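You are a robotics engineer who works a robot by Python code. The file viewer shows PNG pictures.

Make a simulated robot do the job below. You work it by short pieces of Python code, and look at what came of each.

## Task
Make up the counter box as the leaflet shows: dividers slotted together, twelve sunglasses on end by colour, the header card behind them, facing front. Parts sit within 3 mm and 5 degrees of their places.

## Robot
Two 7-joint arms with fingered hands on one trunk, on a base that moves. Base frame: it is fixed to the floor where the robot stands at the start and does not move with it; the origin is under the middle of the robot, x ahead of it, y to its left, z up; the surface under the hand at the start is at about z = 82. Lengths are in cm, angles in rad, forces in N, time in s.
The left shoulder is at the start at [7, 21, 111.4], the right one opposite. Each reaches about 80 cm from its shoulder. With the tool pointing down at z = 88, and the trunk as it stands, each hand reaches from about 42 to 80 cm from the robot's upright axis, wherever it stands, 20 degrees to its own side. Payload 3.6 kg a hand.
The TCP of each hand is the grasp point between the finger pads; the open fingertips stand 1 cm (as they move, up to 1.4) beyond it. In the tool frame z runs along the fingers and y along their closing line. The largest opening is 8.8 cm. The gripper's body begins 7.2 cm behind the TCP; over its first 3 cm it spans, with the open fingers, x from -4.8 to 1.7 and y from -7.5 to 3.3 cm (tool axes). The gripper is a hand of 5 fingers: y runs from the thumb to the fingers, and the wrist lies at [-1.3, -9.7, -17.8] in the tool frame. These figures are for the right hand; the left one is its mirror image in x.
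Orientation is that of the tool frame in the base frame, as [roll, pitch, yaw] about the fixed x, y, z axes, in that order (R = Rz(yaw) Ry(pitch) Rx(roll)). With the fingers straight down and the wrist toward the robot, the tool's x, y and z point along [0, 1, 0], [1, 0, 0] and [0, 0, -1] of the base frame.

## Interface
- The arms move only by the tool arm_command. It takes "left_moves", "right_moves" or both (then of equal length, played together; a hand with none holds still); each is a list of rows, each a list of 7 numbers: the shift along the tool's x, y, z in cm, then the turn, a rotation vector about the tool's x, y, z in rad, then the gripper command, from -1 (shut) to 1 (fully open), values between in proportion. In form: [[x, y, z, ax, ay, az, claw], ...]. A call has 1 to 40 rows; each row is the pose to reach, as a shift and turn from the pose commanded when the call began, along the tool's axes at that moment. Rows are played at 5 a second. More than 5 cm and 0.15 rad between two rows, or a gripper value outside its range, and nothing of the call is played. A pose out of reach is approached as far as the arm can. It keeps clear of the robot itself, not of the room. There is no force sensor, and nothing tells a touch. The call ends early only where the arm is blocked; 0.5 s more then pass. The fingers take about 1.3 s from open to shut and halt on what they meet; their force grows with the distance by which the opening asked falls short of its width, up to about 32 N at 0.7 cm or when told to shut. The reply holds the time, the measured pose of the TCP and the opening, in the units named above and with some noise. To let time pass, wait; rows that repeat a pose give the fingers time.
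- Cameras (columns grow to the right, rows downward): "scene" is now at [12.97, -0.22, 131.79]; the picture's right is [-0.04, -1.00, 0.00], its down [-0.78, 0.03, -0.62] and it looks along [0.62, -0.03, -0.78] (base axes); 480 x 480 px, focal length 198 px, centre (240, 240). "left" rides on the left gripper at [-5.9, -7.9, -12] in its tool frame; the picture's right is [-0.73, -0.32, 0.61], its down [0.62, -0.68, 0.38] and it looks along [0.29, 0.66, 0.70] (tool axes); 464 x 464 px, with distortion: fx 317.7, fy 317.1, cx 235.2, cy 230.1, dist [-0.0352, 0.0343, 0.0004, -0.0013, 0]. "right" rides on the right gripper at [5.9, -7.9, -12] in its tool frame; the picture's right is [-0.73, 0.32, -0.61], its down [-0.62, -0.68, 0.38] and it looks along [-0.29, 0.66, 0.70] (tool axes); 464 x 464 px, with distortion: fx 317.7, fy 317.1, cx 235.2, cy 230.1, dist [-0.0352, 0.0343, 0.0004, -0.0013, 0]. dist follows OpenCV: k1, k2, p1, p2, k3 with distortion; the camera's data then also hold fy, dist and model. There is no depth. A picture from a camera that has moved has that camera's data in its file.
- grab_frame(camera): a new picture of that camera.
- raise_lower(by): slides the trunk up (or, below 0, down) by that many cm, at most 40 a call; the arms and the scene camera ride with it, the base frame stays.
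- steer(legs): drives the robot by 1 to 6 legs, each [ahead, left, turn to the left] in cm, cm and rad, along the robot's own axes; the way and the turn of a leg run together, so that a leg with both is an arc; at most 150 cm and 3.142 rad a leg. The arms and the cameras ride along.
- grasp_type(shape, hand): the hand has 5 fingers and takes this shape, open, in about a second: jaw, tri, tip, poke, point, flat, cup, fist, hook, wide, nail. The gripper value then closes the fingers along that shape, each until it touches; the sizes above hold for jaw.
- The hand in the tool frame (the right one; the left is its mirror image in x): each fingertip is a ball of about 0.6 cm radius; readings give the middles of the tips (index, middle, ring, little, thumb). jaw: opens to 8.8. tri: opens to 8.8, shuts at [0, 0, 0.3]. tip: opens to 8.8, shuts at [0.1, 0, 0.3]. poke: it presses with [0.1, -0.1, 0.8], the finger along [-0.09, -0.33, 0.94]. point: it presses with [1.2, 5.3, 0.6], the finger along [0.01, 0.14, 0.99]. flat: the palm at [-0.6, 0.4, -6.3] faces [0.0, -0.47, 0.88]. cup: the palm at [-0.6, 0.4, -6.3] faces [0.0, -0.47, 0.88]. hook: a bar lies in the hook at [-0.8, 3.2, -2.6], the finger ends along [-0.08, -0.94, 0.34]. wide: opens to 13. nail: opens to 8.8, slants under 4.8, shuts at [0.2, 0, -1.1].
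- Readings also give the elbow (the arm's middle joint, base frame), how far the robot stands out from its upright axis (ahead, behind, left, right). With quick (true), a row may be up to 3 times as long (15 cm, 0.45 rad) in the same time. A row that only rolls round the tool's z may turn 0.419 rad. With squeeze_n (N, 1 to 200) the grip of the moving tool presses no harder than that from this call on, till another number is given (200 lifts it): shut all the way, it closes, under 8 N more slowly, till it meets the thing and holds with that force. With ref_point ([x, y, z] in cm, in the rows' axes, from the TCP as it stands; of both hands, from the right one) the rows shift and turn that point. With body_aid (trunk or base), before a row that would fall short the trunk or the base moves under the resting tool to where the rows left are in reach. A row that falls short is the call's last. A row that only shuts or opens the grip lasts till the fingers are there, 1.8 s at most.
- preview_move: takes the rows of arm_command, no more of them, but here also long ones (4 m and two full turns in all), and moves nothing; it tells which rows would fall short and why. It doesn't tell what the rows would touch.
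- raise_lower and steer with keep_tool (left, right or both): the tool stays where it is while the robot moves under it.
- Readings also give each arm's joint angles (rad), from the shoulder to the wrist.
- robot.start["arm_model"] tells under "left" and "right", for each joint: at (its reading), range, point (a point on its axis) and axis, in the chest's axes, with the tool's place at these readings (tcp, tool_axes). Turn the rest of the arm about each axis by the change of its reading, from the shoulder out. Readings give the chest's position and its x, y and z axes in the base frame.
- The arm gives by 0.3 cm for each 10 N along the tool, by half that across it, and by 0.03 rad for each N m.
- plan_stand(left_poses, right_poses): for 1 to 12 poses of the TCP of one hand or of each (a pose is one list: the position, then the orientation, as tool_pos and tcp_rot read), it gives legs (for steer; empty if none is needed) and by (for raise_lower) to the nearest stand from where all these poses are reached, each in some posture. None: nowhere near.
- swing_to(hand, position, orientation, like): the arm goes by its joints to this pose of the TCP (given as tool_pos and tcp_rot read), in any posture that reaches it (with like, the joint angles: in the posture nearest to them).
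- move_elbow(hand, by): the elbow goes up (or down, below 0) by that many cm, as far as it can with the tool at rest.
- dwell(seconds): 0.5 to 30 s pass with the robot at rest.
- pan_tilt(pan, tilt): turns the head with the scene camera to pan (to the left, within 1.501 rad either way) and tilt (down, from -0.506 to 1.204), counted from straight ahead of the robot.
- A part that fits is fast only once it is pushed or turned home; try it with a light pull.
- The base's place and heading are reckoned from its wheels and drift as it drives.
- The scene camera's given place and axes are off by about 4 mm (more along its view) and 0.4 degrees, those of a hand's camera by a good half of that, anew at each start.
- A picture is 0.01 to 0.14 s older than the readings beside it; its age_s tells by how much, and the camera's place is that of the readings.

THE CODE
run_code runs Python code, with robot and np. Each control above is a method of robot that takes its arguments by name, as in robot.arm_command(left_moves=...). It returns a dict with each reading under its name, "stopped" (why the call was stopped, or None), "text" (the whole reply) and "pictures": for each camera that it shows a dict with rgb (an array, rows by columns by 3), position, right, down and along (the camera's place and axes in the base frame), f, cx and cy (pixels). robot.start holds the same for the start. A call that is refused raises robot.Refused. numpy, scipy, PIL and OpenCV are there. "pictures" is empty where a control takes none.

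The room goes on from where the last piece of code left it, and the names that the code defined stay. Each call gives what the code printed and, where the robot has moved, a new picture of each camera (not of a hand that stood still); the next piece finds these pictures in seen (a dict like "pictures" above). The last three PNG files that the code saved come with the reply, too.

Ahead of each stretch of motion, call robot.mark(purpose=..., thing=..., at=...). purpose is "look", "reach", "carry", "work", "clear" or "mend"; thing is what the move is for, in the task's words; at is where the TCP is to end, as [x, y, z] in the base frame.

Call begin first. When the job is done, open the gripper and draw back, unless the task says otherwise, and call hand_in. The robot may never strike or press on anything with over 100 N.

Request:
begin()

```text
The code runs in /workdir/runs/start0.
clock: 0.0
left_tool_pos: [46.95, 32.17, 118.04]
left_tcp_rot: [-3.141, -0.001, 1.574]
left_width: 8.78
left_shape: jaw
left_fingertips: [[-0.51, 4.86, 0.22], [0.86, 5.02, 0.27], [2.29, 5.04, -0.04], [3.64, 4.81, -1.61], [0.0, -4.96, 0.07]]
left_joint angles: [-0.103, 2.154, 0.536, 1.852, 1.911, -1.187, 0.572]
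left_elbow: [11.41, 45.62, 129.11]
right_tool_pos: [55.7, -11.11, 110.69]
right_tcp_rot: [-3.14, -0.001, 1.571]
right_width: 8.78
right_shape: jaw
right_fingertips: [[0.53, 4.88, 0.23], [-0.94, 4.95, 0.36], [-2.31, 5.03, 0.0], [-3.59, 4.79, -1.58], [0.02, -4.99, 0.13]]
right_joint angles: [2.054, 0.634, -1.656, 1.728, -1.731, 1.412, -2.028]
right_elbow: [30.56, -36.84, 123.39]
trunk travel left (down, up): [-65.0, 29.0]
robot x, y, heading: [0.03, -0.11, -0.003]
stands out: [62.1, 26.7, 53.7, 43.4]
chest position: [0.25, 0.06, 111.38]
chest axes: [[1.0, 0.0, -0.0025], [0.0, 1.0, -0.0007], [0.0025, 0.0007, 1.0]]
head pan, tilt: [-0.04, 0.895]
at 0 s; pictures: scene, right, left
```

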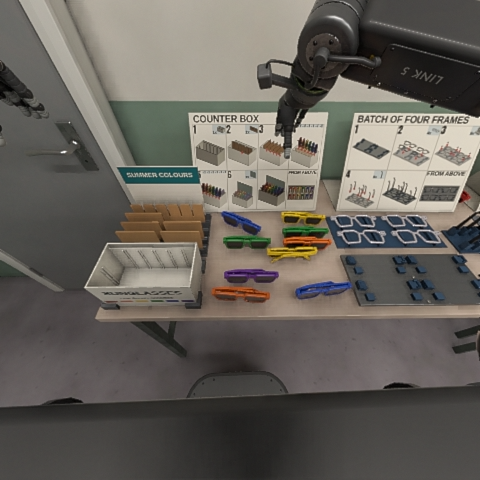

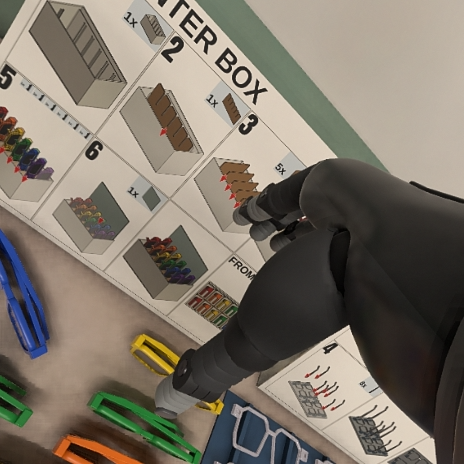

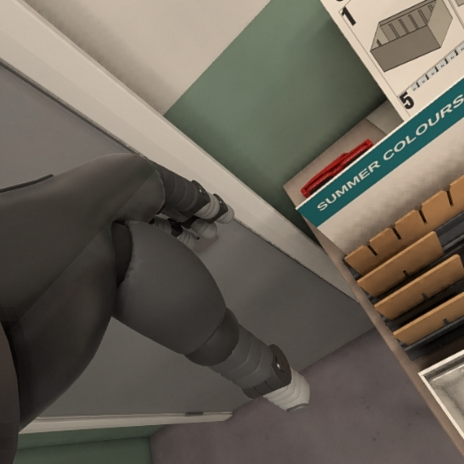

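```python
from PIL import Image
import cv2, json
print(robot.start.keys())
P=robot.start['pictures']
for k in P: 
    print(k,{a:b for a,b in P[k].items() if a!='rgb'})
def save(rgb,name,box=None,s=3):
    im=Image.fromarray(np.array(rgb).astype('uint8'))
    if box: im=im.crop(box)
    im=im.resize((int(im.width*s),int(im.height*s)),Image.BICUBIC); im.save(name)
save(P['scene']['rgb'],'a.png',(70,100,350,330),4)
save(P['right']['rgb'],'b.png',None,2.4)
save(P['left']['rgb'],'c.png',None,2.4)
print(json.dumps(robot.start['arm_model'],default=str))
print([m for m in dir(robot) if not m.startswith('_')])
```

```text
dict_keys(['stopped', 'text', 'clock', 'left_tool_pos', 'left_tcp_rot', 'left_width', 'left_shape', 'left_fingertips', 'left_joint angles', 'left_elbow', 'right_tool_pos', 'right_tcp_rot', 'right_width', 'right_shape', 'right_fingertips', 'right_joint angles', 'right_elbow', 'trunk travel left (down, up)', 'robot x, y, heading', 'stands out', 'chest position', 'chest axes', 'head pan, tilt', 'pictures', 'arm_model'])
scene {'position': array([ 12.97,  -0.22, 131.79]), 'right': array([-4.040e-02, -9.992e-01,  7.000e-04]), 'down': array([-0.7816,  0.0312, -0.623 ]), 'along': array([ 0.6225, -0.0258, -0.7822]), 'f': 198.4, 'cx': 240.0, 'cy': 240.0, 'age_s': 0.111}
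right {'position': array([ 47.86,  -5.24, 122.84]), 'right': array([ 0.3249, -0.7249,  0.6075]), 'down': array([-0.6808, -0.6251, -0.3818]), 'along': array([ 0.6565, -0.2896, -0.6966]), 'f': 317.7, 'cx': 235.2, 'cy': 230.1, 'fy': 317.1, 'dist': array([-0.0352,  0.0343,  0.0004, -0.0013,  0.    ]), 'model': 'radial', 'age_s': 0.112}
left {'position': array([ 39.1 ,  26.18, 130.06]), 'right': array([-0.322 , -0.7264, -0.607 ]), 'down': array([-0.6825,  0.6226, -0.383 ]), 'along': array([ 0.6561,  0.291 , -0.6962]), 'f': 317.7, 'cx': 235.2, 'cy': 230.1, 'fy': 317.1, 'dist': array([-0.0352,  0.0343,  0.0004, -0.0013,  0.    ]), 'model': 'radial', 'age_s': 0.102}
{"left": {"at": [-0.10332, 2.15304, 0.53634, 1.85214, 1.91148, -1.18647, 0.57299], "range": [[-1.15192, 2.96706], [-0.40143, 2.56563], [-2.56563, 2.56563], [0.03491, 2.51327], [-2.86234, 2.86234], [-1.41372, 1.41372], [-3.00197, 3.00197]], "point": [[6.73, 14.16, 0.04], [6.73, 20.96, 0.04], [7.24, 28.64, 5.09], [11.04, 45.75, 17.83], [19.82, 43.18, 21.24], [36.6, 33.24, 24.66], [39.93, 33.24, 20.28]], "axis": [[0.0, -1.0, -0.0007], [0.9949, 0.0001, -0.1008], [-0.0554, -0.8348, -0.5477], [0.4361, 0.4732, -0.7654], [-0.8475, 0.502, -0.1725], [-0.4309, -0.8404, -0.3286], [-0.6051, -0.0011, 0.7962]], "slides": [false, false, false, false, false, false, false], "tcp": [46.36, 32.0, 6.92], "tool_axes": [[-0.0009, 1.0, 0.0007], [1.0, 0.0009, 0.0041], [0.0041, 0.0007, -1.0]]}, "right": {"at": [2.05478, 0.63443, -1.65702, 1.7284, -1.73067, 1.41197, -2.02895], "range": [[-1.15192, 2.96706], [-0.40143, 2.56563], [-2.56563, 2.56563], [0.03491, 2.51327], [-2.86234, 2.86234], [-1.41372, 1.41372], [-3.00197, 3.00197]], "point": [[6.73, -14.31, 0.02], [6.73, -21.1, 0.02], [13.28, -26.56, 3.48], [30.21, -36.96, 12.14], [36.64, -30.04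, 14.61], [45.43, -12.51, 17.36], [48.75, -12.5, 12.98]], "axis": [[0.0, -1.0, -0.0007], [0.4674, 0.0006, -0.884], [0.712, -0.5929, 0.3761], [-0.4206, 0.0687, 0.9046], [0.4436, 0.8854, 0.139], [-0.7144, 0.4429, -0.5417], [0.6045, 0.0007, -0.7966]], "slides": [false, false, false, false, false, false, false], "tcp": [55.18, -11.23, -0.39], "tool_axes": [[0.0001, 1.0, 0.001], [1.0, -0.0001, 0.0034], [0.0034, 0.001, -1.0]]}}
['Refused', 'start']
at 0 s; pictures: a.png, b.png, c.png
```

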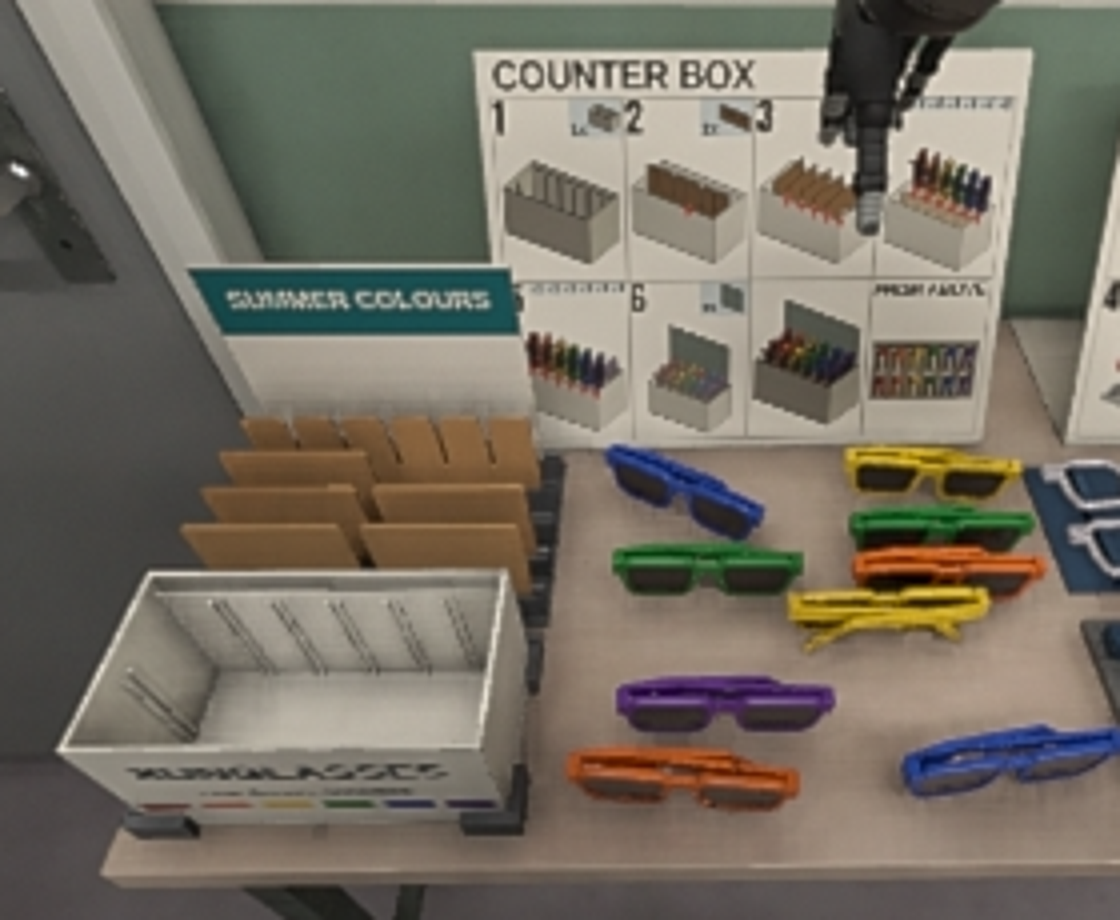

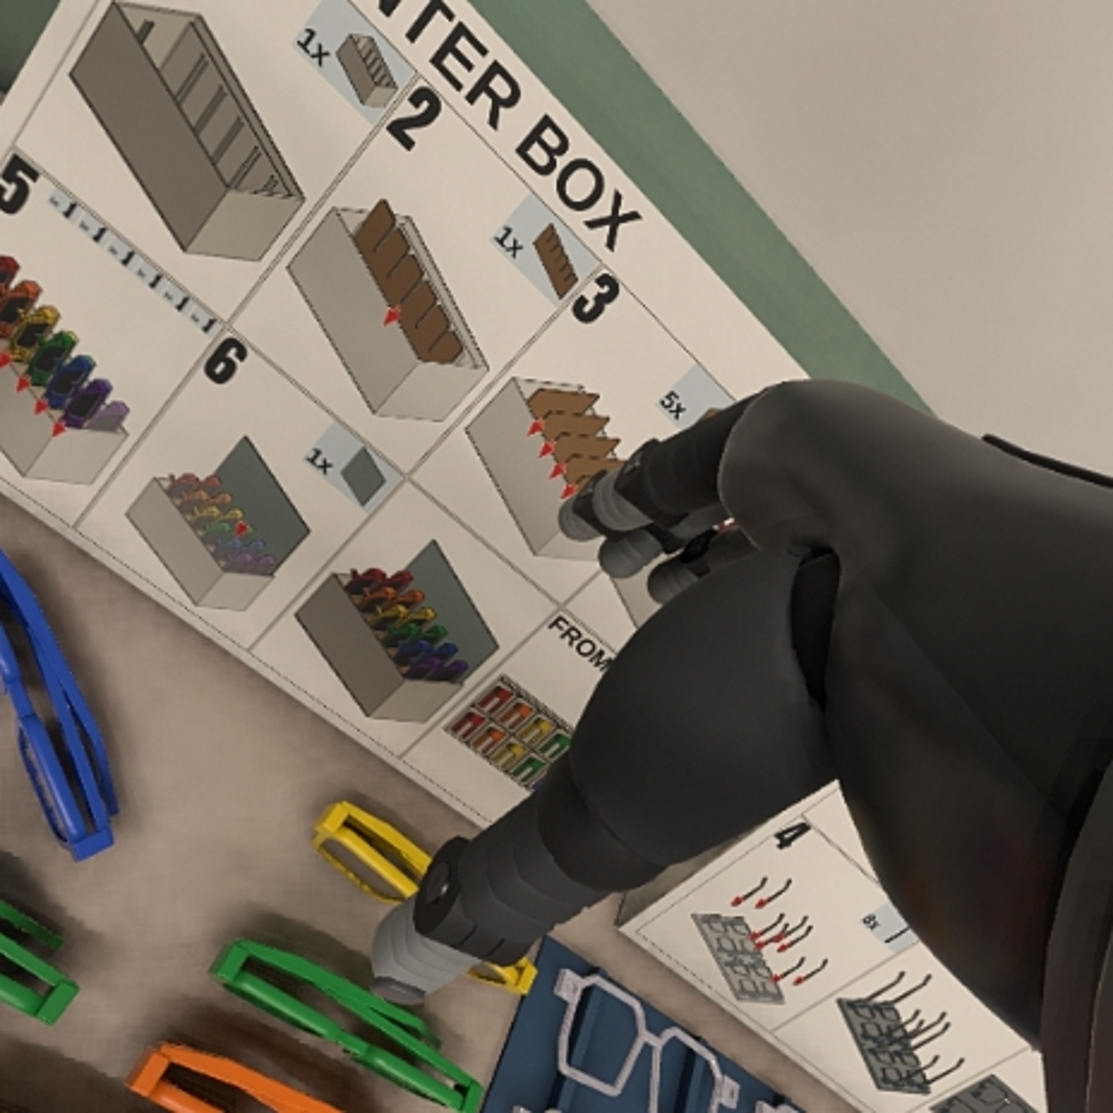

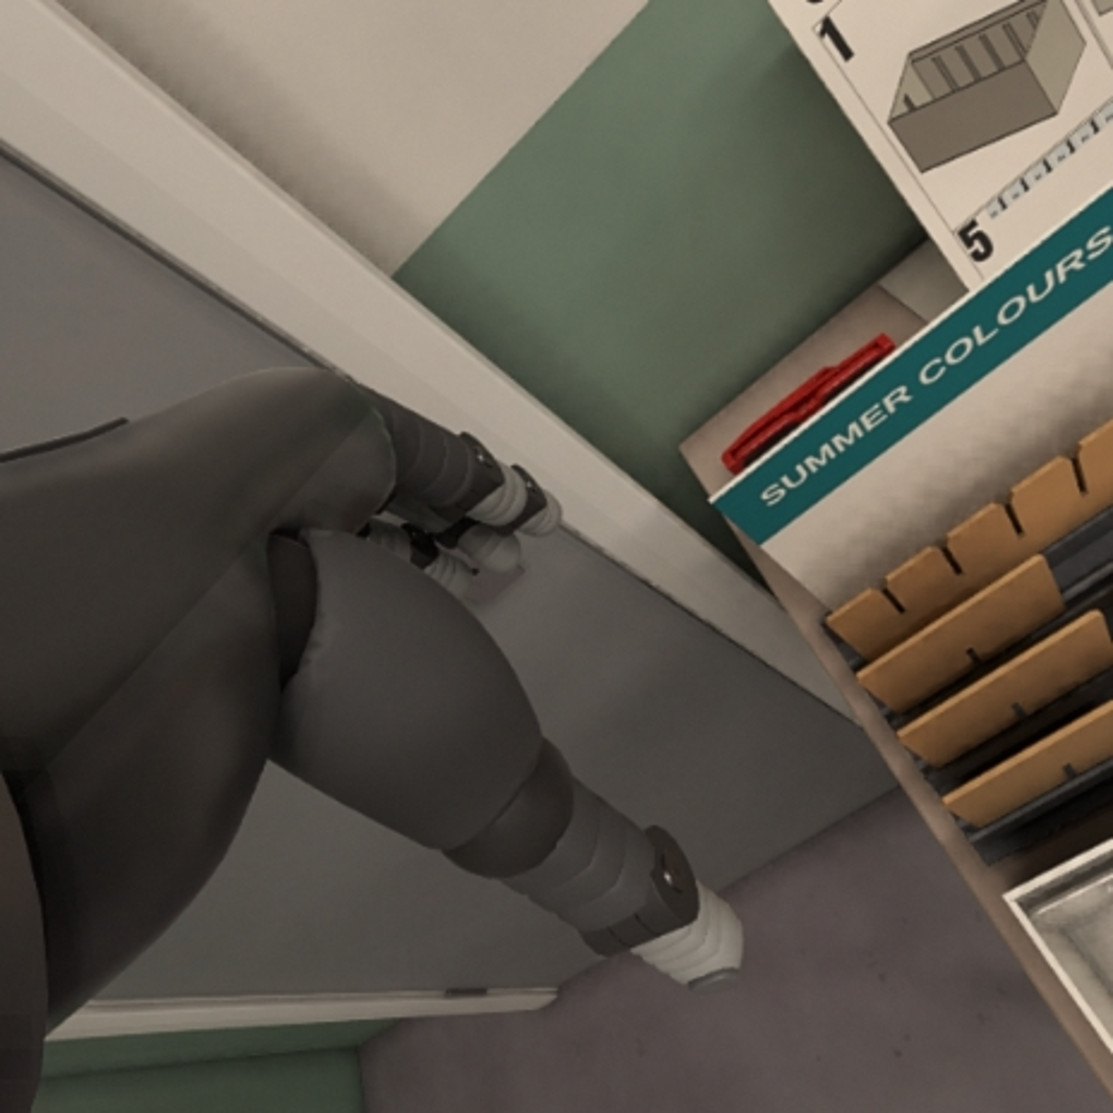

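```python
import time
from scipy.spatial.transform import Rotation as Rot
def grab(cam,n=4):
    fs=[]
    for i in range(n):
        r=robot.grab_frame(camera=cam); p=r['pictures'][cam]; fs.append(p)
    p=dict(fs[-1]); p['rgb']=np.mean([f['rgb'].astype(float) for f in fs],0)
    for k in ['position','right','down','along']:
        p[k]=np.mean([f[k] for f in fs],0)
    global last; last=r
    return p
t=time.time()
S0=grab('scene',8); R0=grab('right',6); L0=grab('left',6)
print(time.time()-t, last['text'])
def ray(p,u,v):
    if 'dist' in p:
        K=np.array([[p['f'],0,p['cx']],[0,p['fy'],p['cy']],[0,0,1]])
        x,y=cv2.undistortPoints(np.array([[[u,v]]],float),K,np.array(p['dist'],float))[0,0]
    else:
        x,y=(u-p['cx'])/p['f'],(v-p['cy'])/p['f']
    d=x*np.array(p['right'])+y*np.array(p['down'])+np.array(p['along'])
    return d/np.linalg.norm(d)
def onz(p,u,v,z):
    d=ray(p,u,v); o=np.array(p['position']); return o+d*(z-o[2])/d[2]
def proj(p,X):
    X=np.array(X,float); d=X-np.array(p['position'])
    x=d@np.array(p['right']); y=d@np.array(p['down']); z=d@np.array(p['along'])
    x=x/z;y=y/z
    if 'dist' in p:
        k1,k2,p1,p2,k3=p['dist']; r2=x*x+y*y; c=1+k1*r2+k2*r2*r2+k3*r2**3
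        x,y=x*c+2*p1*x*y+p2*(r2+2*x*x), y*c+p1*(r2+2*y*y)+2*p2*x*y
        return np.stack([p['f']*x+p['cx'],p['fy']*y+p['cy']],-1)
    return np.stack([p['f']*x+p['cx'],p['f']*y+p['cy']],-1)
def tri(obs):
    A=np.zeros((3,3));b=np.zeros(3)
    for p,u,v in obs:
        d=ray(p,u,v);M=np.eye(3)-np.outer(d,d);A+=M;b+=M@np.array(p['position'])
    X=np.linalg.solve(A,b)
    return X,[np.round(proj(p,X)-[u,v],1) for p,u,v in obs]
from PIL import ImageDraw
def zoom(p,name,box,s=6,grid=10,pts=None,gain=1.0,lines=None):
    rgb=np.clip(np.array(p['rgb'],float)*gain,0,255).astype('uint8')
    x0,y0,x1,y1=box
    im=Image.fromarray(rgb).crop(box).resize((int((x1-x0)*s),int((y1-y0)*s)),Image.BICUBIC)
    d=ImageDraw.Draw(im)
    T=lambda u,v:((u-x0+0.5)*s,(v-y0+0.5)*s)
    if grid:
        for u in range(-(-x0//grid)*grid,x1,grid):
            X=T(u,0)[0]; d.line([X,0,X,8],fill=(255,0,0)); d.text((X+2,8),str(u),fill=(255,0,0))
        for v in range(-(-y0//grid)*grid,y1,grid):
            Y=T(0,v)[1]; d.line([0,Y,8,Y],fill=(255,0,0)); d.text((10,Y-5),str(v),fill=(255,0,0))
        for u in range(-(-x0//grid)*grid,x1,grid):
            for v in range(-(-y0//grid)*grid,y1,grid):
                X,Y=T(u,v); d.point([(X,Y),(X+1,Y),(X,Y+1),(X-1,Y),(X,Y-1)],fill=(255,0,255))
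    if pts is not None:
        for X in pts:
            u,v=proj(p,X); a,b=T(u,v); d.ellipse([a-3,b-3,a+3,b+3],outline=(0,255,255))
    if lines is not None:
        for A,B in lines:
            Q=proj(p,np.linspace(A,B,12)); d.line([T(*q) for q in Q],fill=(0,255,255))
    im.save(name)
zoom(S0,'a.png',(75,155,225,325),7)
zoom(S0,'b.png',(185,105,335,215),8)
zoom(S0,'c.png',(200,200,360,320),7)
```

```text
5.900074243545532 taken
at 0 s; pictures: a.png, b.png, c.png
```

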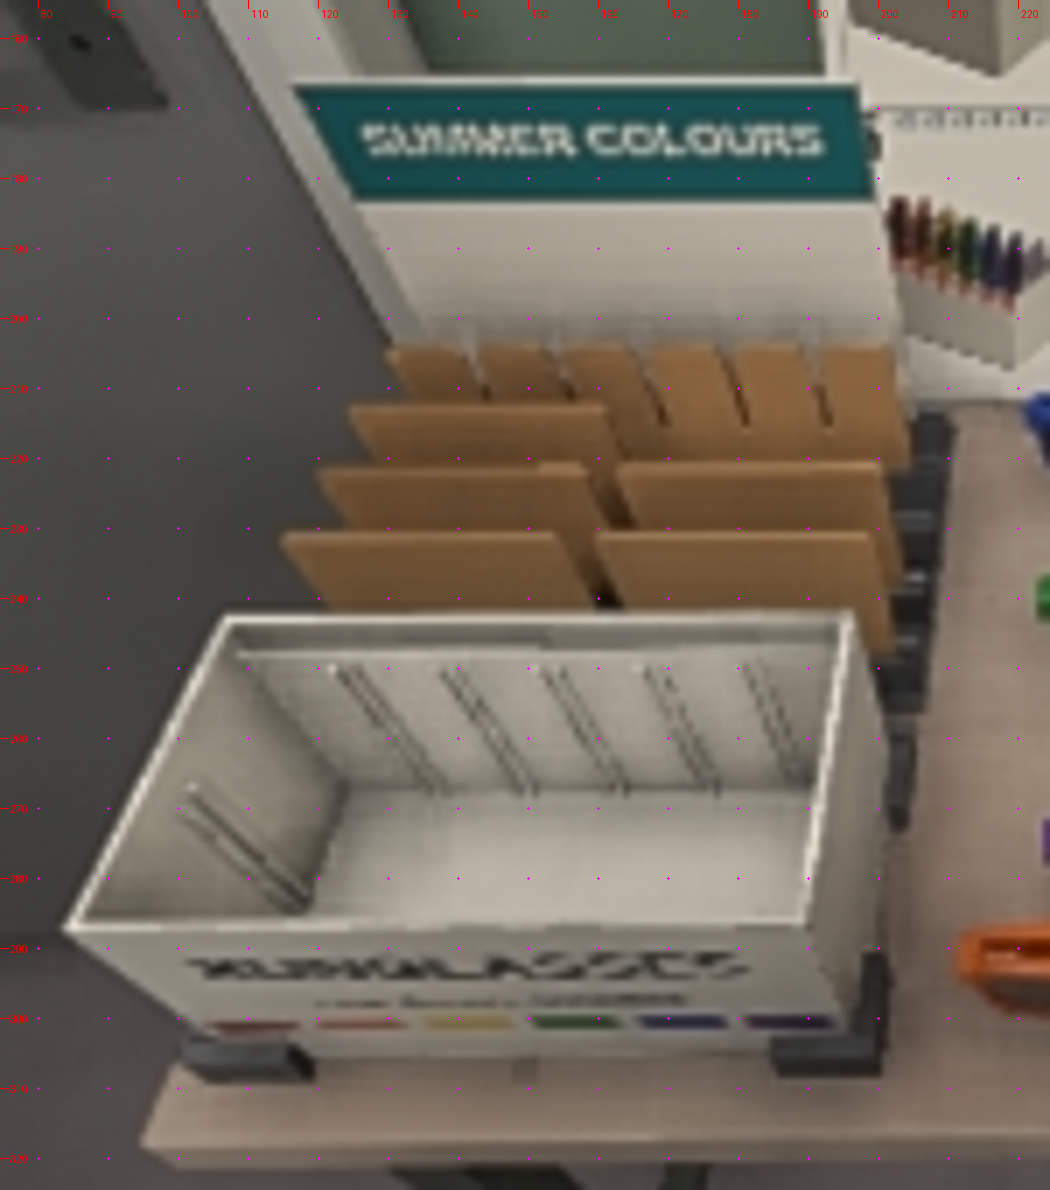

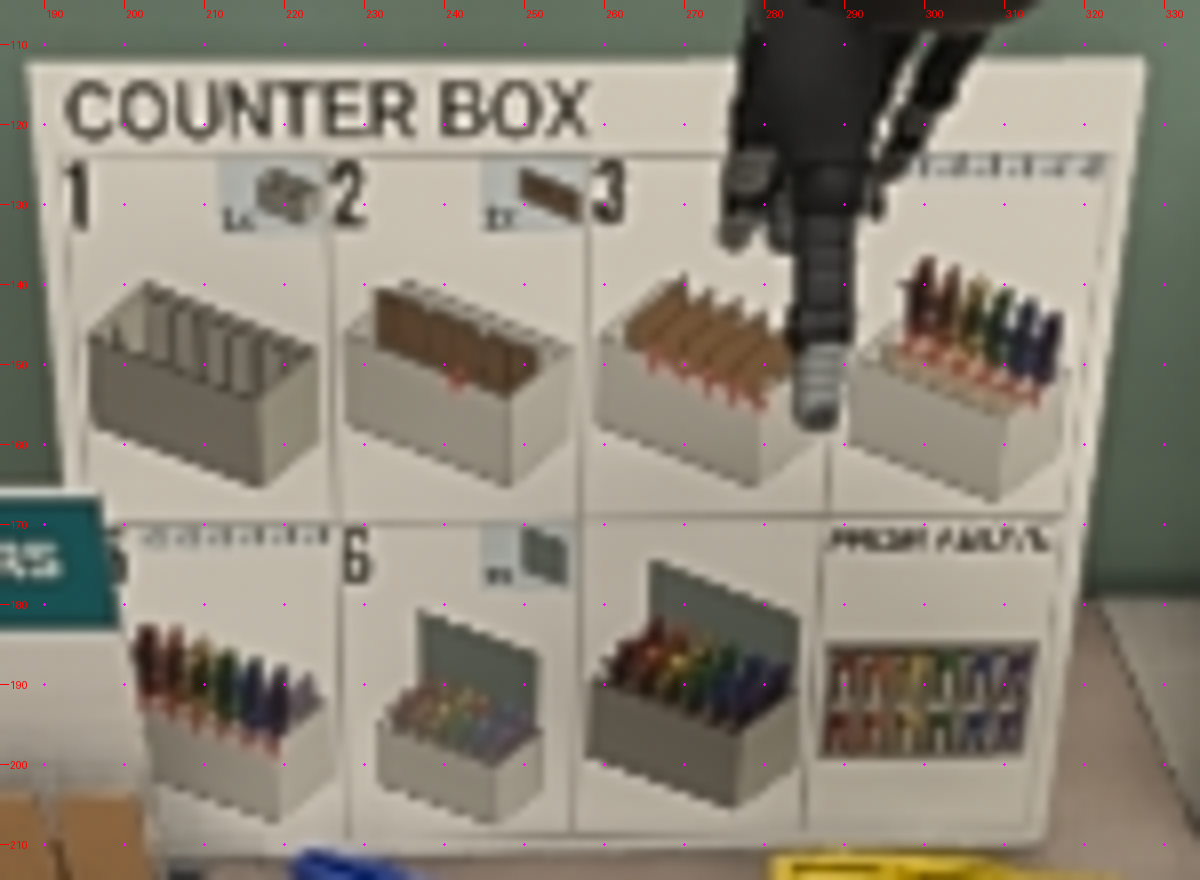

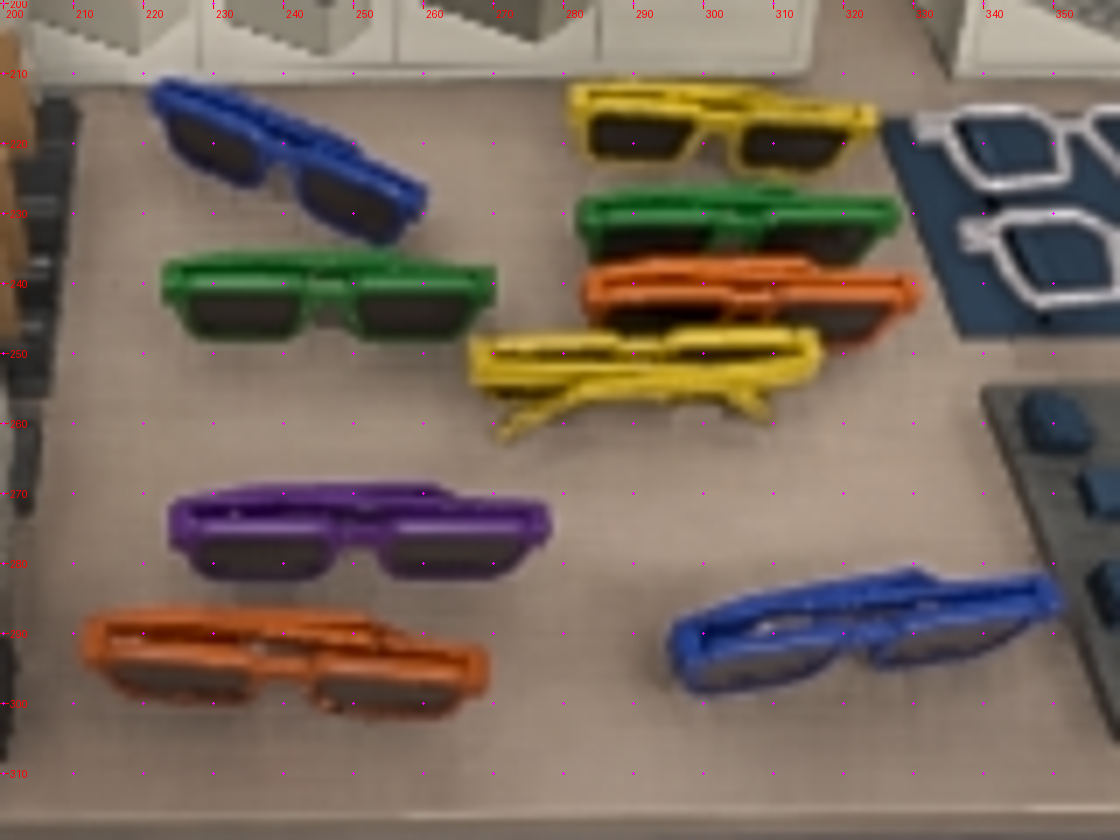

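```python
def rotz(p,name,ang,ctr,size,s):
    M=cv2.getRotationMatrix2D(ctr,ang,s); M[:,2]+=np.array(size)/2-np.array(ctr)
    Image.fromarray(np.clip(cv2.warpAffine(p['rgb'].astype('float32'),M,size,flags=cv2.INTER_CUBIC)*1.2,0,255).astype('uint8')).save(name)
rotz(R0,'a.png',40,(130,240),(1300,800),4.5)
zoom(L0,'b.png',(270,110,464,464),3.4,grid=20,gain=1.2)
zoom(R0,'c.png',(0,220,240,464),4.5,grid=20,gain=1.2)
for n,(u,v) in dict(tFL=(95,318),tF=(350,315),boxFR=(196,305),boxFL=(105,305),leafL=(205,212),leafR=(315,210),rackBR=(210,214)).items():
    print(n,onz(S0,u,v,82).round(1))
```

```text
tFL [29.7 34.5 82. ]
tF [ 27.9 -28.   82. ]
boxFR [31.9 10.2 82. ]
boxFL [32.8 33.3 82. ]
leafL [66.  10.3 82. ]
leafR [ 65.5 -29.8  82. ]
rackBR [64.9  8.4 82. ]
at 0 s; pictures: a.png, b.png, c.png
```

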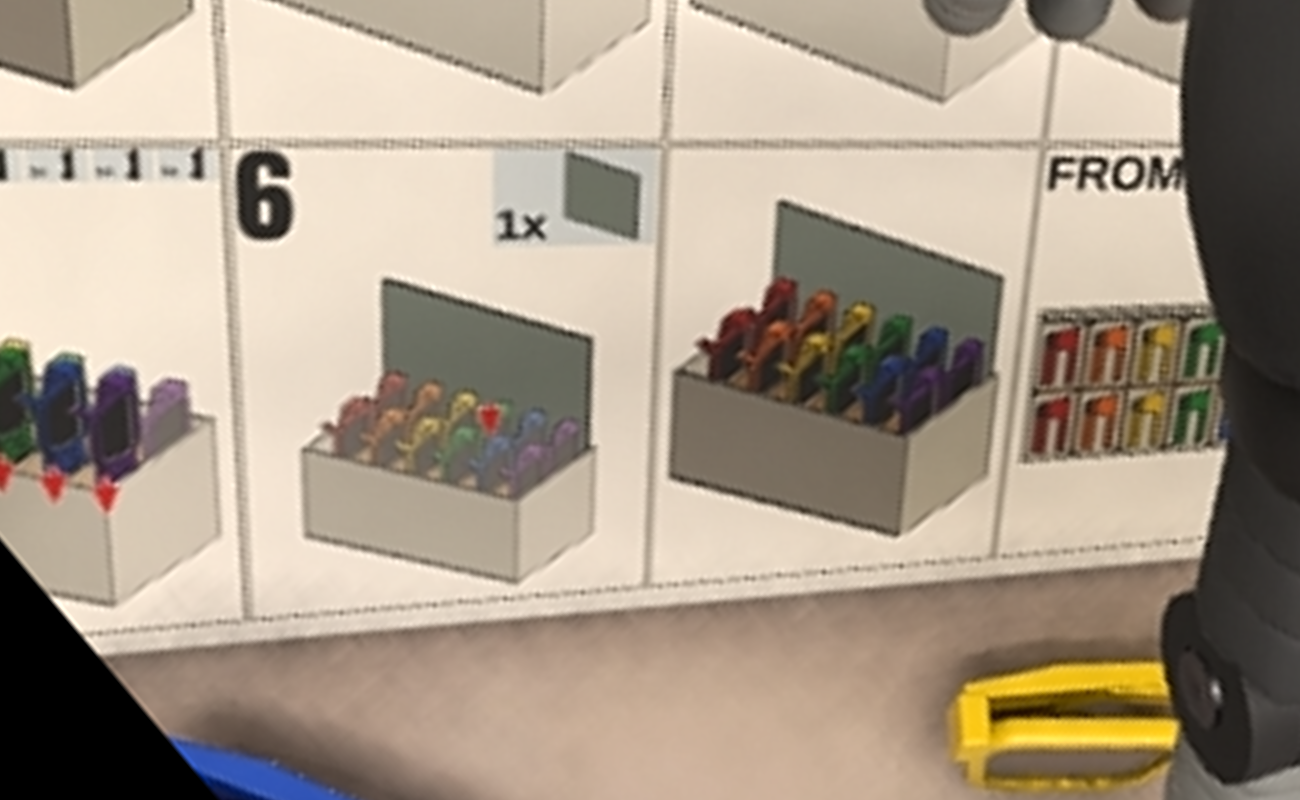

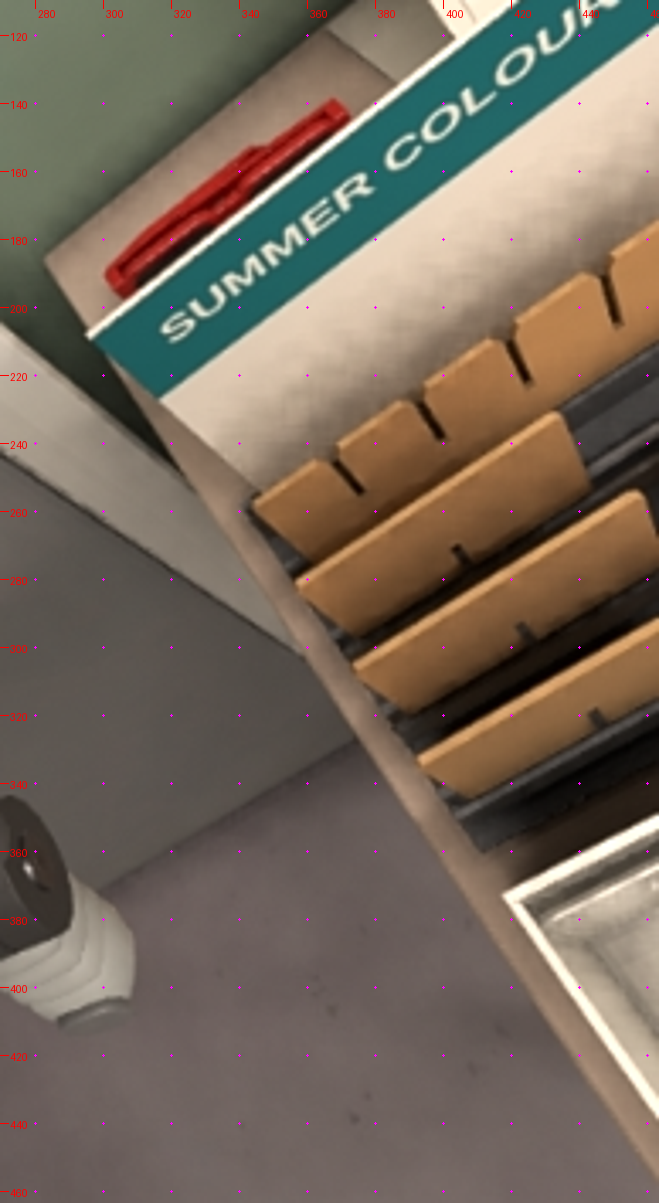

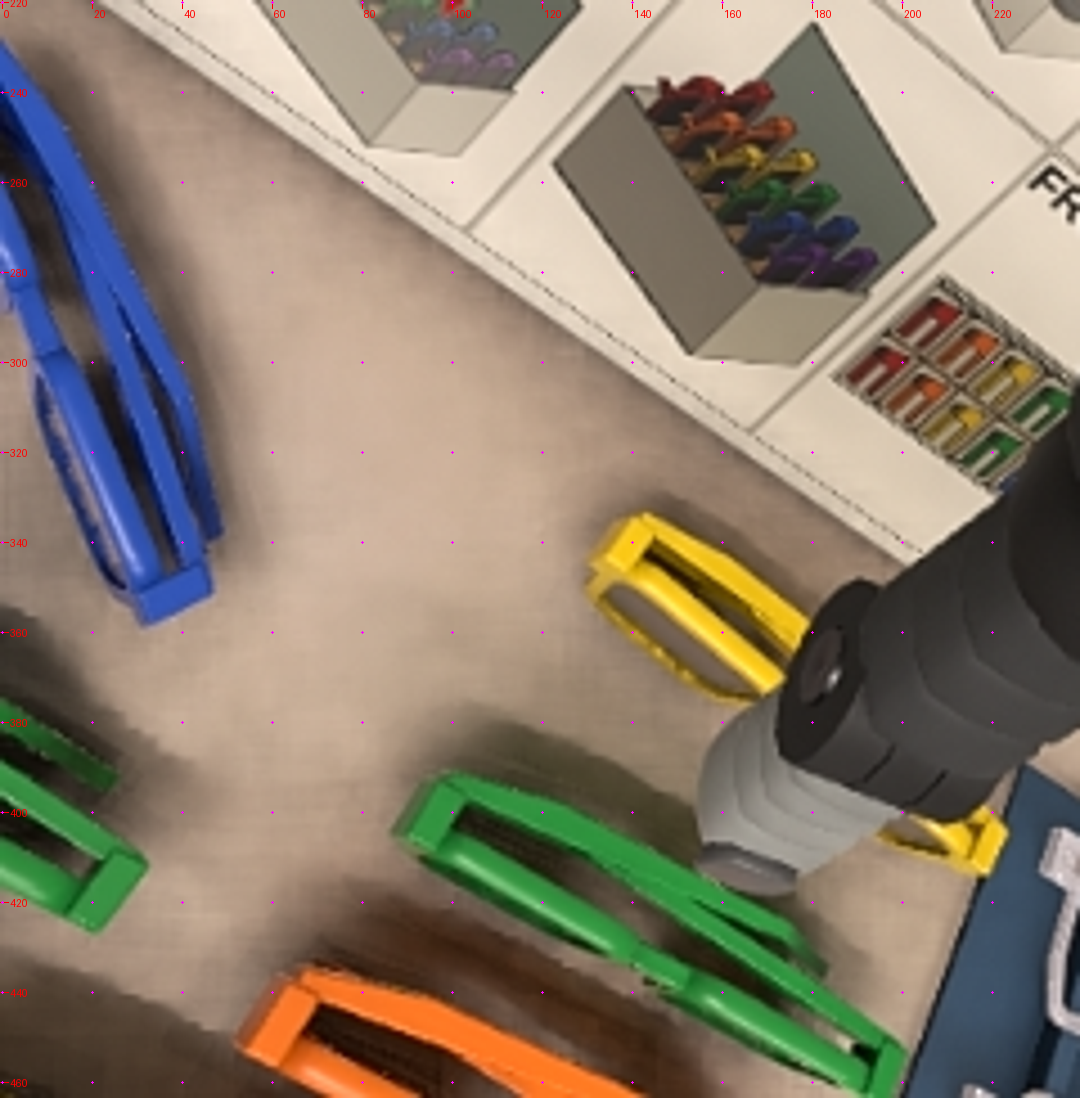

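```python
pairs=dict(boxBL=((107,243),(418,373)),hdrTL=((116.3,166.3),(295,208)),hdrBand=((125.3,183),(317,226.5)),longTL=((129.7,204.3),(343.5,258.5)),
s3TL=((124.3,212.7),(356.5,280.5)),s3TR=((160.7,212.5),(433,231)),s2TL=((119.7,221.5),(373.5,305)),s2TR=((158,221),(457.5,254)),s1TL=((114.5,231),(392.5,332.5)))
for k,(a,b) in pairs.items():
    X,e=tri([(S0,*a),(L0,*b)]); print(k,X.round(2),e)
for k,(a,b) in dict(yelL=((281,212),(143,334)),grnL=((282,228.5),(100,391)),grnR=((327.5,228.5),(200,453)),blueR=((260,227),(47,350)),grn2R=((270,238),(32,412)),orL=((283,239),(68,435))).items():
    X,e=tri([(S0,*a),(R0,*b)]); print(k,X.round(2),e)
print('red',onz(L0,301,190,86),onz(L0,368,139,86),'tablecorner',onz(L0,283,186,82))
```

```text
boxBL [43.74 30.75 93.65] [array([ 0.4, -0.2]), array([-0.1,  1. ])]
hdrTL [ 61.    29.87 103.48] [array([-0.2,  0.3]), array([-0. , -0.9])]
hdrBand [60.75 29.69 98.57] [array([-0.2,  0.3]), array([ 0. , -0.9])]
longTL [58.19 30.   93.15] [array([-0.1,  0.1]), array([ 0. , -0.4])]
s3TL [54.81 30.37 93.17] [array([ 0.2, -0.2]), array([-0.1,  0.6])]
s3TR [54.72 20.47 92.83] [array([-0.1,  0.1]), array([-0. , -0.5])]
s2TL [51.35 30.44 93.24] [array([ 0.3, -0.2]), array([-0.1,  0.8])]
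s2TR [51.25 20.47 92.95] [array([-0.2,  0.2]), array([ 0. , -0.8])]
s1TL [47.91 30.53 93.34] [array([ 0.5, -0.3]), array([-0.2,  1.3])]
yelL [ 60.11 -15.58  86.62] [array([-0.1,  0. ]), array([0.3, 0.2])]
grnL [ 53.25 -14.79  86.21] [array([-0.1,  0. ]), array([0.4, 0.2])]
grnR [ 52.8  -28.73  85.98] [array([-0.7,  0.3]), array([1.8, 0.8])]
blueR [54.04 -8.12 86.32] [array([ 0.1, -0. ]), array([-0.1, -0.1])]
grn2R [ 49.4  -10.46  86.52] [array([-0.3, -0. ]), array([0.9, 0.6])]
orL [ 49.08 -14.34  86.24] [array([-0.2,  0. ]), array([0.6, 0.3])]
red [77.58139869 29.6622003  86.        ] [76.7073168  15.92471075 86.        ] tablecorner [85.08484173 32.37714936 82.        ]
at 0 s; pictures: none, as the robot has not moved
```

```python
for n,(u,v) in dict(BL=(106.6,242.7),BR=(196.3,242.0),FL=(83.7,287.5),FR=(189.7,286.7)).items():
    print(n,onz(S0,u,v,93.2).round(2))
for n,(u,v) in dict(hTR=(197,166)).items(): print(n,onz(S0,u,v,103.4).round(2))
for n,(u,v) in dict(longTR=(202,204),s2rTL=(162.5,221),s2rTR=(200.3,221),s1TR=(154,231),s1rTL=(159.5,231),s1rTR=(198.7,231)).items(): print(n,onz(S0,u,v,93).round(2))
AM=robot.start['arm_model']
def rv(a,t):
    K=np.array([[0,-a[2],a[1]],[a[2],0,-a[0]],[-a[1],a[0],0]])
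    return np.eye(3)+np.sin(t)*K+(1-np.cos(t))*K@K
MD={}
for h in ['left','right']:
    m=AM[h]; ax=np.array(m['axis'],float); ax/=np.linalg.norm(ax,axis=1)[:,None]
    MD[h]=dict(q0=np.array(m['at']),pt=np.array(m['point'],float),ax=ax,tcp=np.array(m['tcp'],float),R=np.array(m['tool_axes'],float).T,lim=np.array(m['range']))
def fk(h,q):
    m=MD[h]; R=np.eye(3); t=np.zeros(3); pts=[];axs=[]
    for i in range(7):
        pts.append(R@m['pt'][i]+t); axs.append(R@m['ax'][i])
        Ri=rv(m['ax'][i],q[i]-m['q0'][i]); ti=m['pt'][i]-Ri@m['pt'][i]
        t=R@ti+t; R=R@Ri
    return R@m['tcp']+t, R@m['R'], np.array(pts), np.array(axs)
for h in MD:
    p,R,pts,axs=fk(h,np.zeros(7)); print(h,p.round(1),'\n',R.round(2),'\n',pts.round(1),'\n',axs.round(2))
```

```text
BL [44.14 31.31 93.2 ]
BR [43.48  9.3  93.2 ]
FL [32.32 31.62 93.2 ]
FR [31.61  9.54 93.2 ]
hTR [ 60.6    9.03 103.4 ]
longTR [57.72  9.05 93.  ]
s2rTL [51.24 19.18 93.  ]
s2rTR [50.83  8.97 93.  ]
s1TR [47.71 20.66 93.  ]
s1rTL [47.65 19.23 93.  ]
s1rTR [47.25  9.08 93.  ]
left [  4.   19.8 -79.8] 
 [[-0.   0.8 -0.6]
 [ 1.   0.   0. ]
 [ 0.  -0.6 -0.8]] 
 [[  6.7  14.2   0. ]
 [  6.7  21.    0. ]
 [  6.8  21.   -9.2]
 [  9.7  21.  -30.6]
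 [  6.8  21.  -40. ]
 [  6.9  21.  -59.8]
 [  6.9  21.  -65.3]] 
 [[ 0. -1. -0.]
 [ 1.  0.  0.]
 [-0. -0.  1.]
 [ 0. -1. -0.]
 [-0. -0.  1.]
 [ 0. -1. -0.]
 [-0. -0.  1.]]
right [  4.  -19.8 -79.8] 
 [[ 0.   0.8 -0.6]
 [ 1.   0.   0. ]
 [ 0.  -0.6 -0.8]] 
 [[  6.7 -14.3   0. ]
 [  6.7 -21.1   0. ]
 [  6.8 -21.1  -9.2]
 [  9.7 -21.1 -30.7]
 [  6.8 -21.1 -40. ]
 [  6.9 -21.1 -59.8]
 [  6.9 -21.1 -65.3]] 
 [[ 0. -1. -0.]
 [-1. -0. -0.]
 [ 0.  0. -1.]
 [-0. -1. -0.]
 [ 0.  0. -1.]
 [-0. -1. -0.]
 [ 0.  0. -1.]]
at 0 s; pictures: none, as the robot has not moved
```

```python
def ik(h,p,R,q,it=60,null=0.0):
    lim=MD[h]['lim']; q=np.array(q,float).copy(); mid=lim.mean(1); half=(lim[:,1]-lim[:,0])/2
    for k in range(it):
        pc,Rc,pts,axs=fk(h,q)
        E=R@Rc.T; w=cv2.Rodrigues(E)[0].ravel()
        e=np.r_[(p-pc)/20,w]
        J=np.r_[np.cross(axs,pc-pts).T/20,axs.T]
        Ji=J.T@np.linalg.inv(J@J.T+1e-3*np.eye(6))
        dq=Ji@e
        if null and k<it-8:
            g=-((q-mid)/half)**7/half
            dq+=null*(np.eye(7)-Ji@J)@g
        n=np.abs(dq).max()
        if n>0.4: dq*=0.4/n
        q=np.clip(q+dq,lim[:,0],lim[:,1])
        if n<2e-4: break
    pc,Rc,pts,axs=fk(h,q)
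    err=np.linalg.norm(p-pc)+20*np.linalg.norm(cv2.Rodrigues(R@Rc.T)[0])
    return q,err,np.minimum(q-lim[:,0],lim[:,1]-q).min(),pts
def Rz(a): return rv([0,0,1],a)
def toolR(y,z):
    z=np.array(z,float);z/=np.linalg.norm(z);y=np.array(y,float);y=y-z*(y@z);y/=np.linalg.norm(y)
    return np.c_[np.cross(y,z),y,z]
rng=np.random.default_rng(0)
def best(h,p,R,st,n=8):
    # st=(bx,by,heading,chest z)
    Rb=Rz(st[2]); o=np.array([st[0],st[1],st[3]])
    pl=Rb.T@(np.array(p,float)-o); Rl=Rb.T@R; lim=MD[h]['lim']; out=[]
    for i in range(n):
        q=rng.uniform(lim[:,0]*0.8,lim[:,1]*0.8)
        q,err,m,pts=ik(h,pl,Rl,q,50,0.3)
        if err<0.2: out.append((round(m,2),q.round(2),(Rb@pts[3]+o).round(0)))
    out.sort(key=lambda a:-a[0]); return out
t=time.time()
for st in [(0,0,0,111),(0,0,0,125),(0,0,0,138),(-8,5,0,125)]:
    print('stance',st)
    for nm,h,p,R in [('longpick','left',(58,19.5,92),toolR([1,0,0],[0,0,-1])),('longplace','left',(37.3,20.4,92),toolR([1,0,0],[0,0,-1])),('longplaceHi','left',(37.3,20.4,105),toolR([1,0,0],[0,0,-1])),
        ('short','left',(37.3,27.5,93),toolR([0,-1,0],[0,0,-1])),('shortHi','left',(37.3,13,105),toolR([0,-1,0],[0,0,-1])),
        ('pickL45','left',(52,-17,85.5),toolR([1,0,0],[0,-.7,-.7])),('placeL45','left',(40,20,96),toolR([0,1,0],[-.7,0,-.7])),('placeL30','left',(40,20,96),toolR([0,1,0],[-.87,0,-.5])),
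        ('pickR45','right',(52,-17,85.5),toolR([1,0,0],[0,-.7,-.7])),('placeR45','right',(40,20,96),toolR([0,1,0],[-.7,0,-.7])),('placeR30','right',(40,20,96),toolR([0,1,0],[-.87,0,-.5]))]:
        o=best(h,p,R,st); print('  ',nm,o[0] if o else None)
print(time.time()-t)
```

```text
stance (0, 0, 0, 111)
   longpick (np.float64(0.32), array([ 1.7 ,  0.86, -1.78,  1.81, -2.09,  1.1 , -2.03]), array([ 29.,  42., 113.]))
   longplace None
   longplaceHi (np.float64(0.0), array([ 2.53,  1.18, -2.06,  2.51,  1.48, -1.36,  1.31]), array([ 16.,  48., 122.]))
   short (np.float64(0.45), array([-0.4 ,  1.94,  0.18,  2.06, -0.69,  0.95,  1.8 ]), array([ 14.,  49., 121.]))
   shortHi (np.float64(0.34), array([ 2.16,  1.06, -1.85,  2.13,  2.29, -1.08, -0.61]), array([ 22.,  46., 120.]))
   pickL45 (np.float64(0.52), array([ 1.03,  0.2 , -1.37,  1.62,  0.41, -0.89,  1.82]), array([33., 24., 96.]))
   placeL45 None
   placeL30 None
   pickR45 (np.float64(0.0), array([ 2.03,  0.06, -2.57,  1.85,  1.14, -1.32,  1.58]), array([ 35., -21., 122.]))
   placeR45 (np.float64(0.19), array([ 1.66, -0.18, -1.9 ,  0.9 , -0.28,  1.23,  2.58]), array([ 36., -13., 113.]))
   placeR30 None
stance (0, 0, 0, 125)
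   longpick (np.float64(0.34), array([ 1.05,  0.79, -1.33,  1.68,  0.65, -1.08,  1.03]), array([ 27.,  41., 114.]))
   longplace (np.float64(0.07), array([ 0.34,  1.11, -0.91,  2.45,  0.3 , -1.35,  1.21]), array([ 14.,  47., 111.]))
   longplaceHi None
   short (np.float64(0.55), array([ 1.46,  1.36, -1.93,  1.95,  2.06, -0.87, -1.32]), array([ 16.,  50., 123.]))
   shortHi (np.float64(0.3), array([ 1.3 ,  1.11, -1.34,  2.22, -1.35,  1.06,  2.59]), array([ 23.,  47., 121.]))
   pickL45 (np.float64(0.32), array([ 0.42, -0.08, -0.78,  1.28,  0.21, -0.67,  1.06]), array([21., 16., 98.]))
   placeL45 None
   placeL30 None
   pickR45 (np.float64(0.02), array([ 1.58,  0.06, -2.55,  1.55, -2.26,  1.38, -1.51]), array([ 37., -21., 123.]))
   placeR45 (np.float64(0.12), array([ 1.31, -0.29, -1.86,  0.59, -0.52,  1.26,  2.41]), array([ 34., -10., 117.]))
   placeR30 None
stance (0, 0, 0, 138)
   longpick (np.float64(0.54), array([ 0.67,  0.59, -1.06,  1.35,  0.39, -0.88,  0.87]), array([ 25.,  36., 118.]))
   longplace (np.float64(0.35), array([ 0.1 ,  0.92, -0.92,  2.09, -0.  , -1.06,  1.19]), array([ 10.,  44., 118.]))
   longplaceHi (np.float64(0.07), array([ 0.37,  1.12, -0.95,  2.45,  0.3 , -1.34,  1.23]), array([ 14.,  48., 124.]))
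   short (np.float64(0.6), array([ 0.68,  1.16, -1.33,  1.65, -1.22,  0.81,  1.64]), array([ 17.,  48., 127.]))
   shortHi (np.float64(0.43), array([ 1.11,  1.05, -1.56,  2.08, -1.55,  0.81,  2.44]), array([ 23.,  46., 130.]))
   pickL45 (np.float64(0.18), array([ 0.59, -0.22, -1.05,  0.48,  0.41, -0.06,  1.1 ]), array([ 24.,  12., 114.]))
   placeL45 None
   placeL30 None
   pickR45 (np.float64(0.29), array([ 0.27, -0.11, -0.41,  1.01, -1.02, -1.1 ,  0.55]), array([ 17., -17., 109.]))
   placeR45 None
   placeR30 None
stance (-8, 5, 0, 125)
   longpick (np.float64(0.59), array([ 1.49,  0.46, -1.97,  1.23, -2.14,  0.76, -1.97]), array([ 27.,  37., 122.]))
   longplace (np.float64(0.31), array([ 1.63,  0.79, -2.21,  2.18,  0.51, -1.11,  1.81]), array([ 22.,  46., 125.]))
   longplaceHi (np.float64(0.2), array([ 1.97,  0.88, -2.1 ,  2.32,  0.92, -1.19,  1.61]), array([ 19.,  48., 132.]))
   short (np.float64(0.48), array([ 1.3 ,  1.08, -1.67,  1.7 ,  2.03, -0.93, -1.22]), array([ 15.,  52., 120.]))
   shortHi (np.float64(0.38), array([ 1.45,  0.82, -1.49,  1.88, -1.29,  1.04,  2.53]), array([ 22.,  47., 123.]))
   pickL45 (np.float64(0.1), array([ 0.95, -0.3 , -1.39,  0.46,  0.76, -0.24,  1.27]), array([ 22.,  14., 109.]))
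   placeL45 None
   placeL30 None
   pickR45 (np.float64(0.25), array([ 0.42, -0.12, -0.19,  1.25, -0.87, -1.17,  0.08]), array([ 14., -12.,  98.]))
   placeR45 None
   placeR30 None
7.067799091339111
at 0 s; pictures: none, as the robot has not moved
```

```python
D=[0,0,-1]
tests=[('longpickR','right',(58,19.5,92),toolR([1,0,0],[.25,0,-1])),('longplR','right',(37.3,20.4,92),toolR([1,0,0],D)),('longHiR','right',(37.3,20.4,104),toolR([1,0,0],D)),('hdrHiR','right',(43,20.4,114),toolR([1,0,0],D)),
('longpickL','left',(58,19.5,92),toolR([1,0,0],[.25,0,-1])),('longplL','left',(37.3,20.4,92),toolR([1,0,0],D)),('longHiL','left',(37.3,20.4,104),toolR([1,0,0],D)),('hdrHiL','left',(43,20.4,114),toolR([1,0,0],D)),
('sPick','left',(47.5,25,92),toolR([1,0,0],D)),('sPickHi','left',(47.5,14,104),toolR([1,0,0],D)),
('gl1','left',(35,11.5,108),toolR([0,-1,0],D)),('gl2','left',(35,29.5,108),toolR([0,-1,0],D)),('gl3','left',(40,11.5,95),toolR([0,-1,0],D)),
('pk1','right',(60,-24,85.5),toolR([1,0,0],D)),('pk2','right',(33,-3,85.5),toolR([1,0,0],D)),('pk3','right',(33,-24,85.5),toolR([1,0,0],D)),('pk4','right',(33,-24,95),toolR([1,0,0],D)),('pk5','right',(57,-4,85.5),toolR([1,-.5,0],D)),('redR','right',(77,21,85.5),toolR([1,0,0],D)),('redL','left',(77,24,85.5),toolR([1,0,0],D))]
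sts=[(0,0,0,128),(0,8,0,128),(-5,3,0,128),(-8,5,0,125),(-10,5,0,128),(8,20,0,125)]
print(sts)
for nm,h,p,R in tests:
    print(nm.ljust(10),[ (lambda o: float(o[0][0]) if o else None)(best(h,p,R,st,10)) for st in sts])
print(onz(S0,240,372,30),onz(S0,240,372,0),onz(S0,183,355,0))
```

```text
[(0, 0, 0, 128), (0, 8, 0, 128), (-5, 3, 0, 128), (-8, 5, 0, 125), (-10, 5, 0, 128), (8, 20, 0, 125)]
longpickR  [None, 0.23, None, None, None, 0.18]
longplR    [None, 0.11, 0.1, 0.16, 0.17, 0.1]
longHiR    [None, 0.14, 0.09, 0.18, 0.19, None]
hdrHiR     [0.05, 0.27, 0.15, 0.21, 0.2, 0.16]
longpickL  [0.48, 0.34, 0.43, 0.58, 0.42, 0.16]
longplL    [0.14, 0.05, 0.19, 0.1, 0.13, 0.1]
longHiL    [None, None, 0.1, 0.2, None, None]
hdrHiL     [0.1, 0.14, 0.22, 0.25, 0.28, 0.13]
sPick      [0.47, 0.28, 0.25, 0.16, 0.54, 0.15]
sPickHi    [0.24, 0.26, 0.26, 0.29, 0.31, 0.29]
gl1        [0.21, 0.25, 0.41, 0.54, 0.5, 0.19]
gl2        [0.23, 0.27, 0.24, 0.18, 0.34, None]
gl3        [0.42, 0.57, 0.58, 0.58, 0.56, 0.43]
pk1        [0.58, 0.83, 0.78, 0.63, 0.38, 0.87]
pk2        [0.2, 0.23, 0.17, 0.13, 0.18, None]
pk3        [0.22, 0.31, 0.36, 0.38, 0.52, 0.36]
pk4        [None, 0.06, 0.12, 0.18, 0.3, 0.16]
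pk5        [0.1, 0.27, 0.34, 0.21, 0.43, 0.18]
redR       [None, None, None, None, None, None]
redL       [None, None, None, None, None, 0.41]
[21.68719594 -0.64886299 30.        ] [24.25636656 -0.77525939  0.        ] [33.83743633 31.97543336  0.        ]
at 0 s; pictures: none, as the robot has not moved
```

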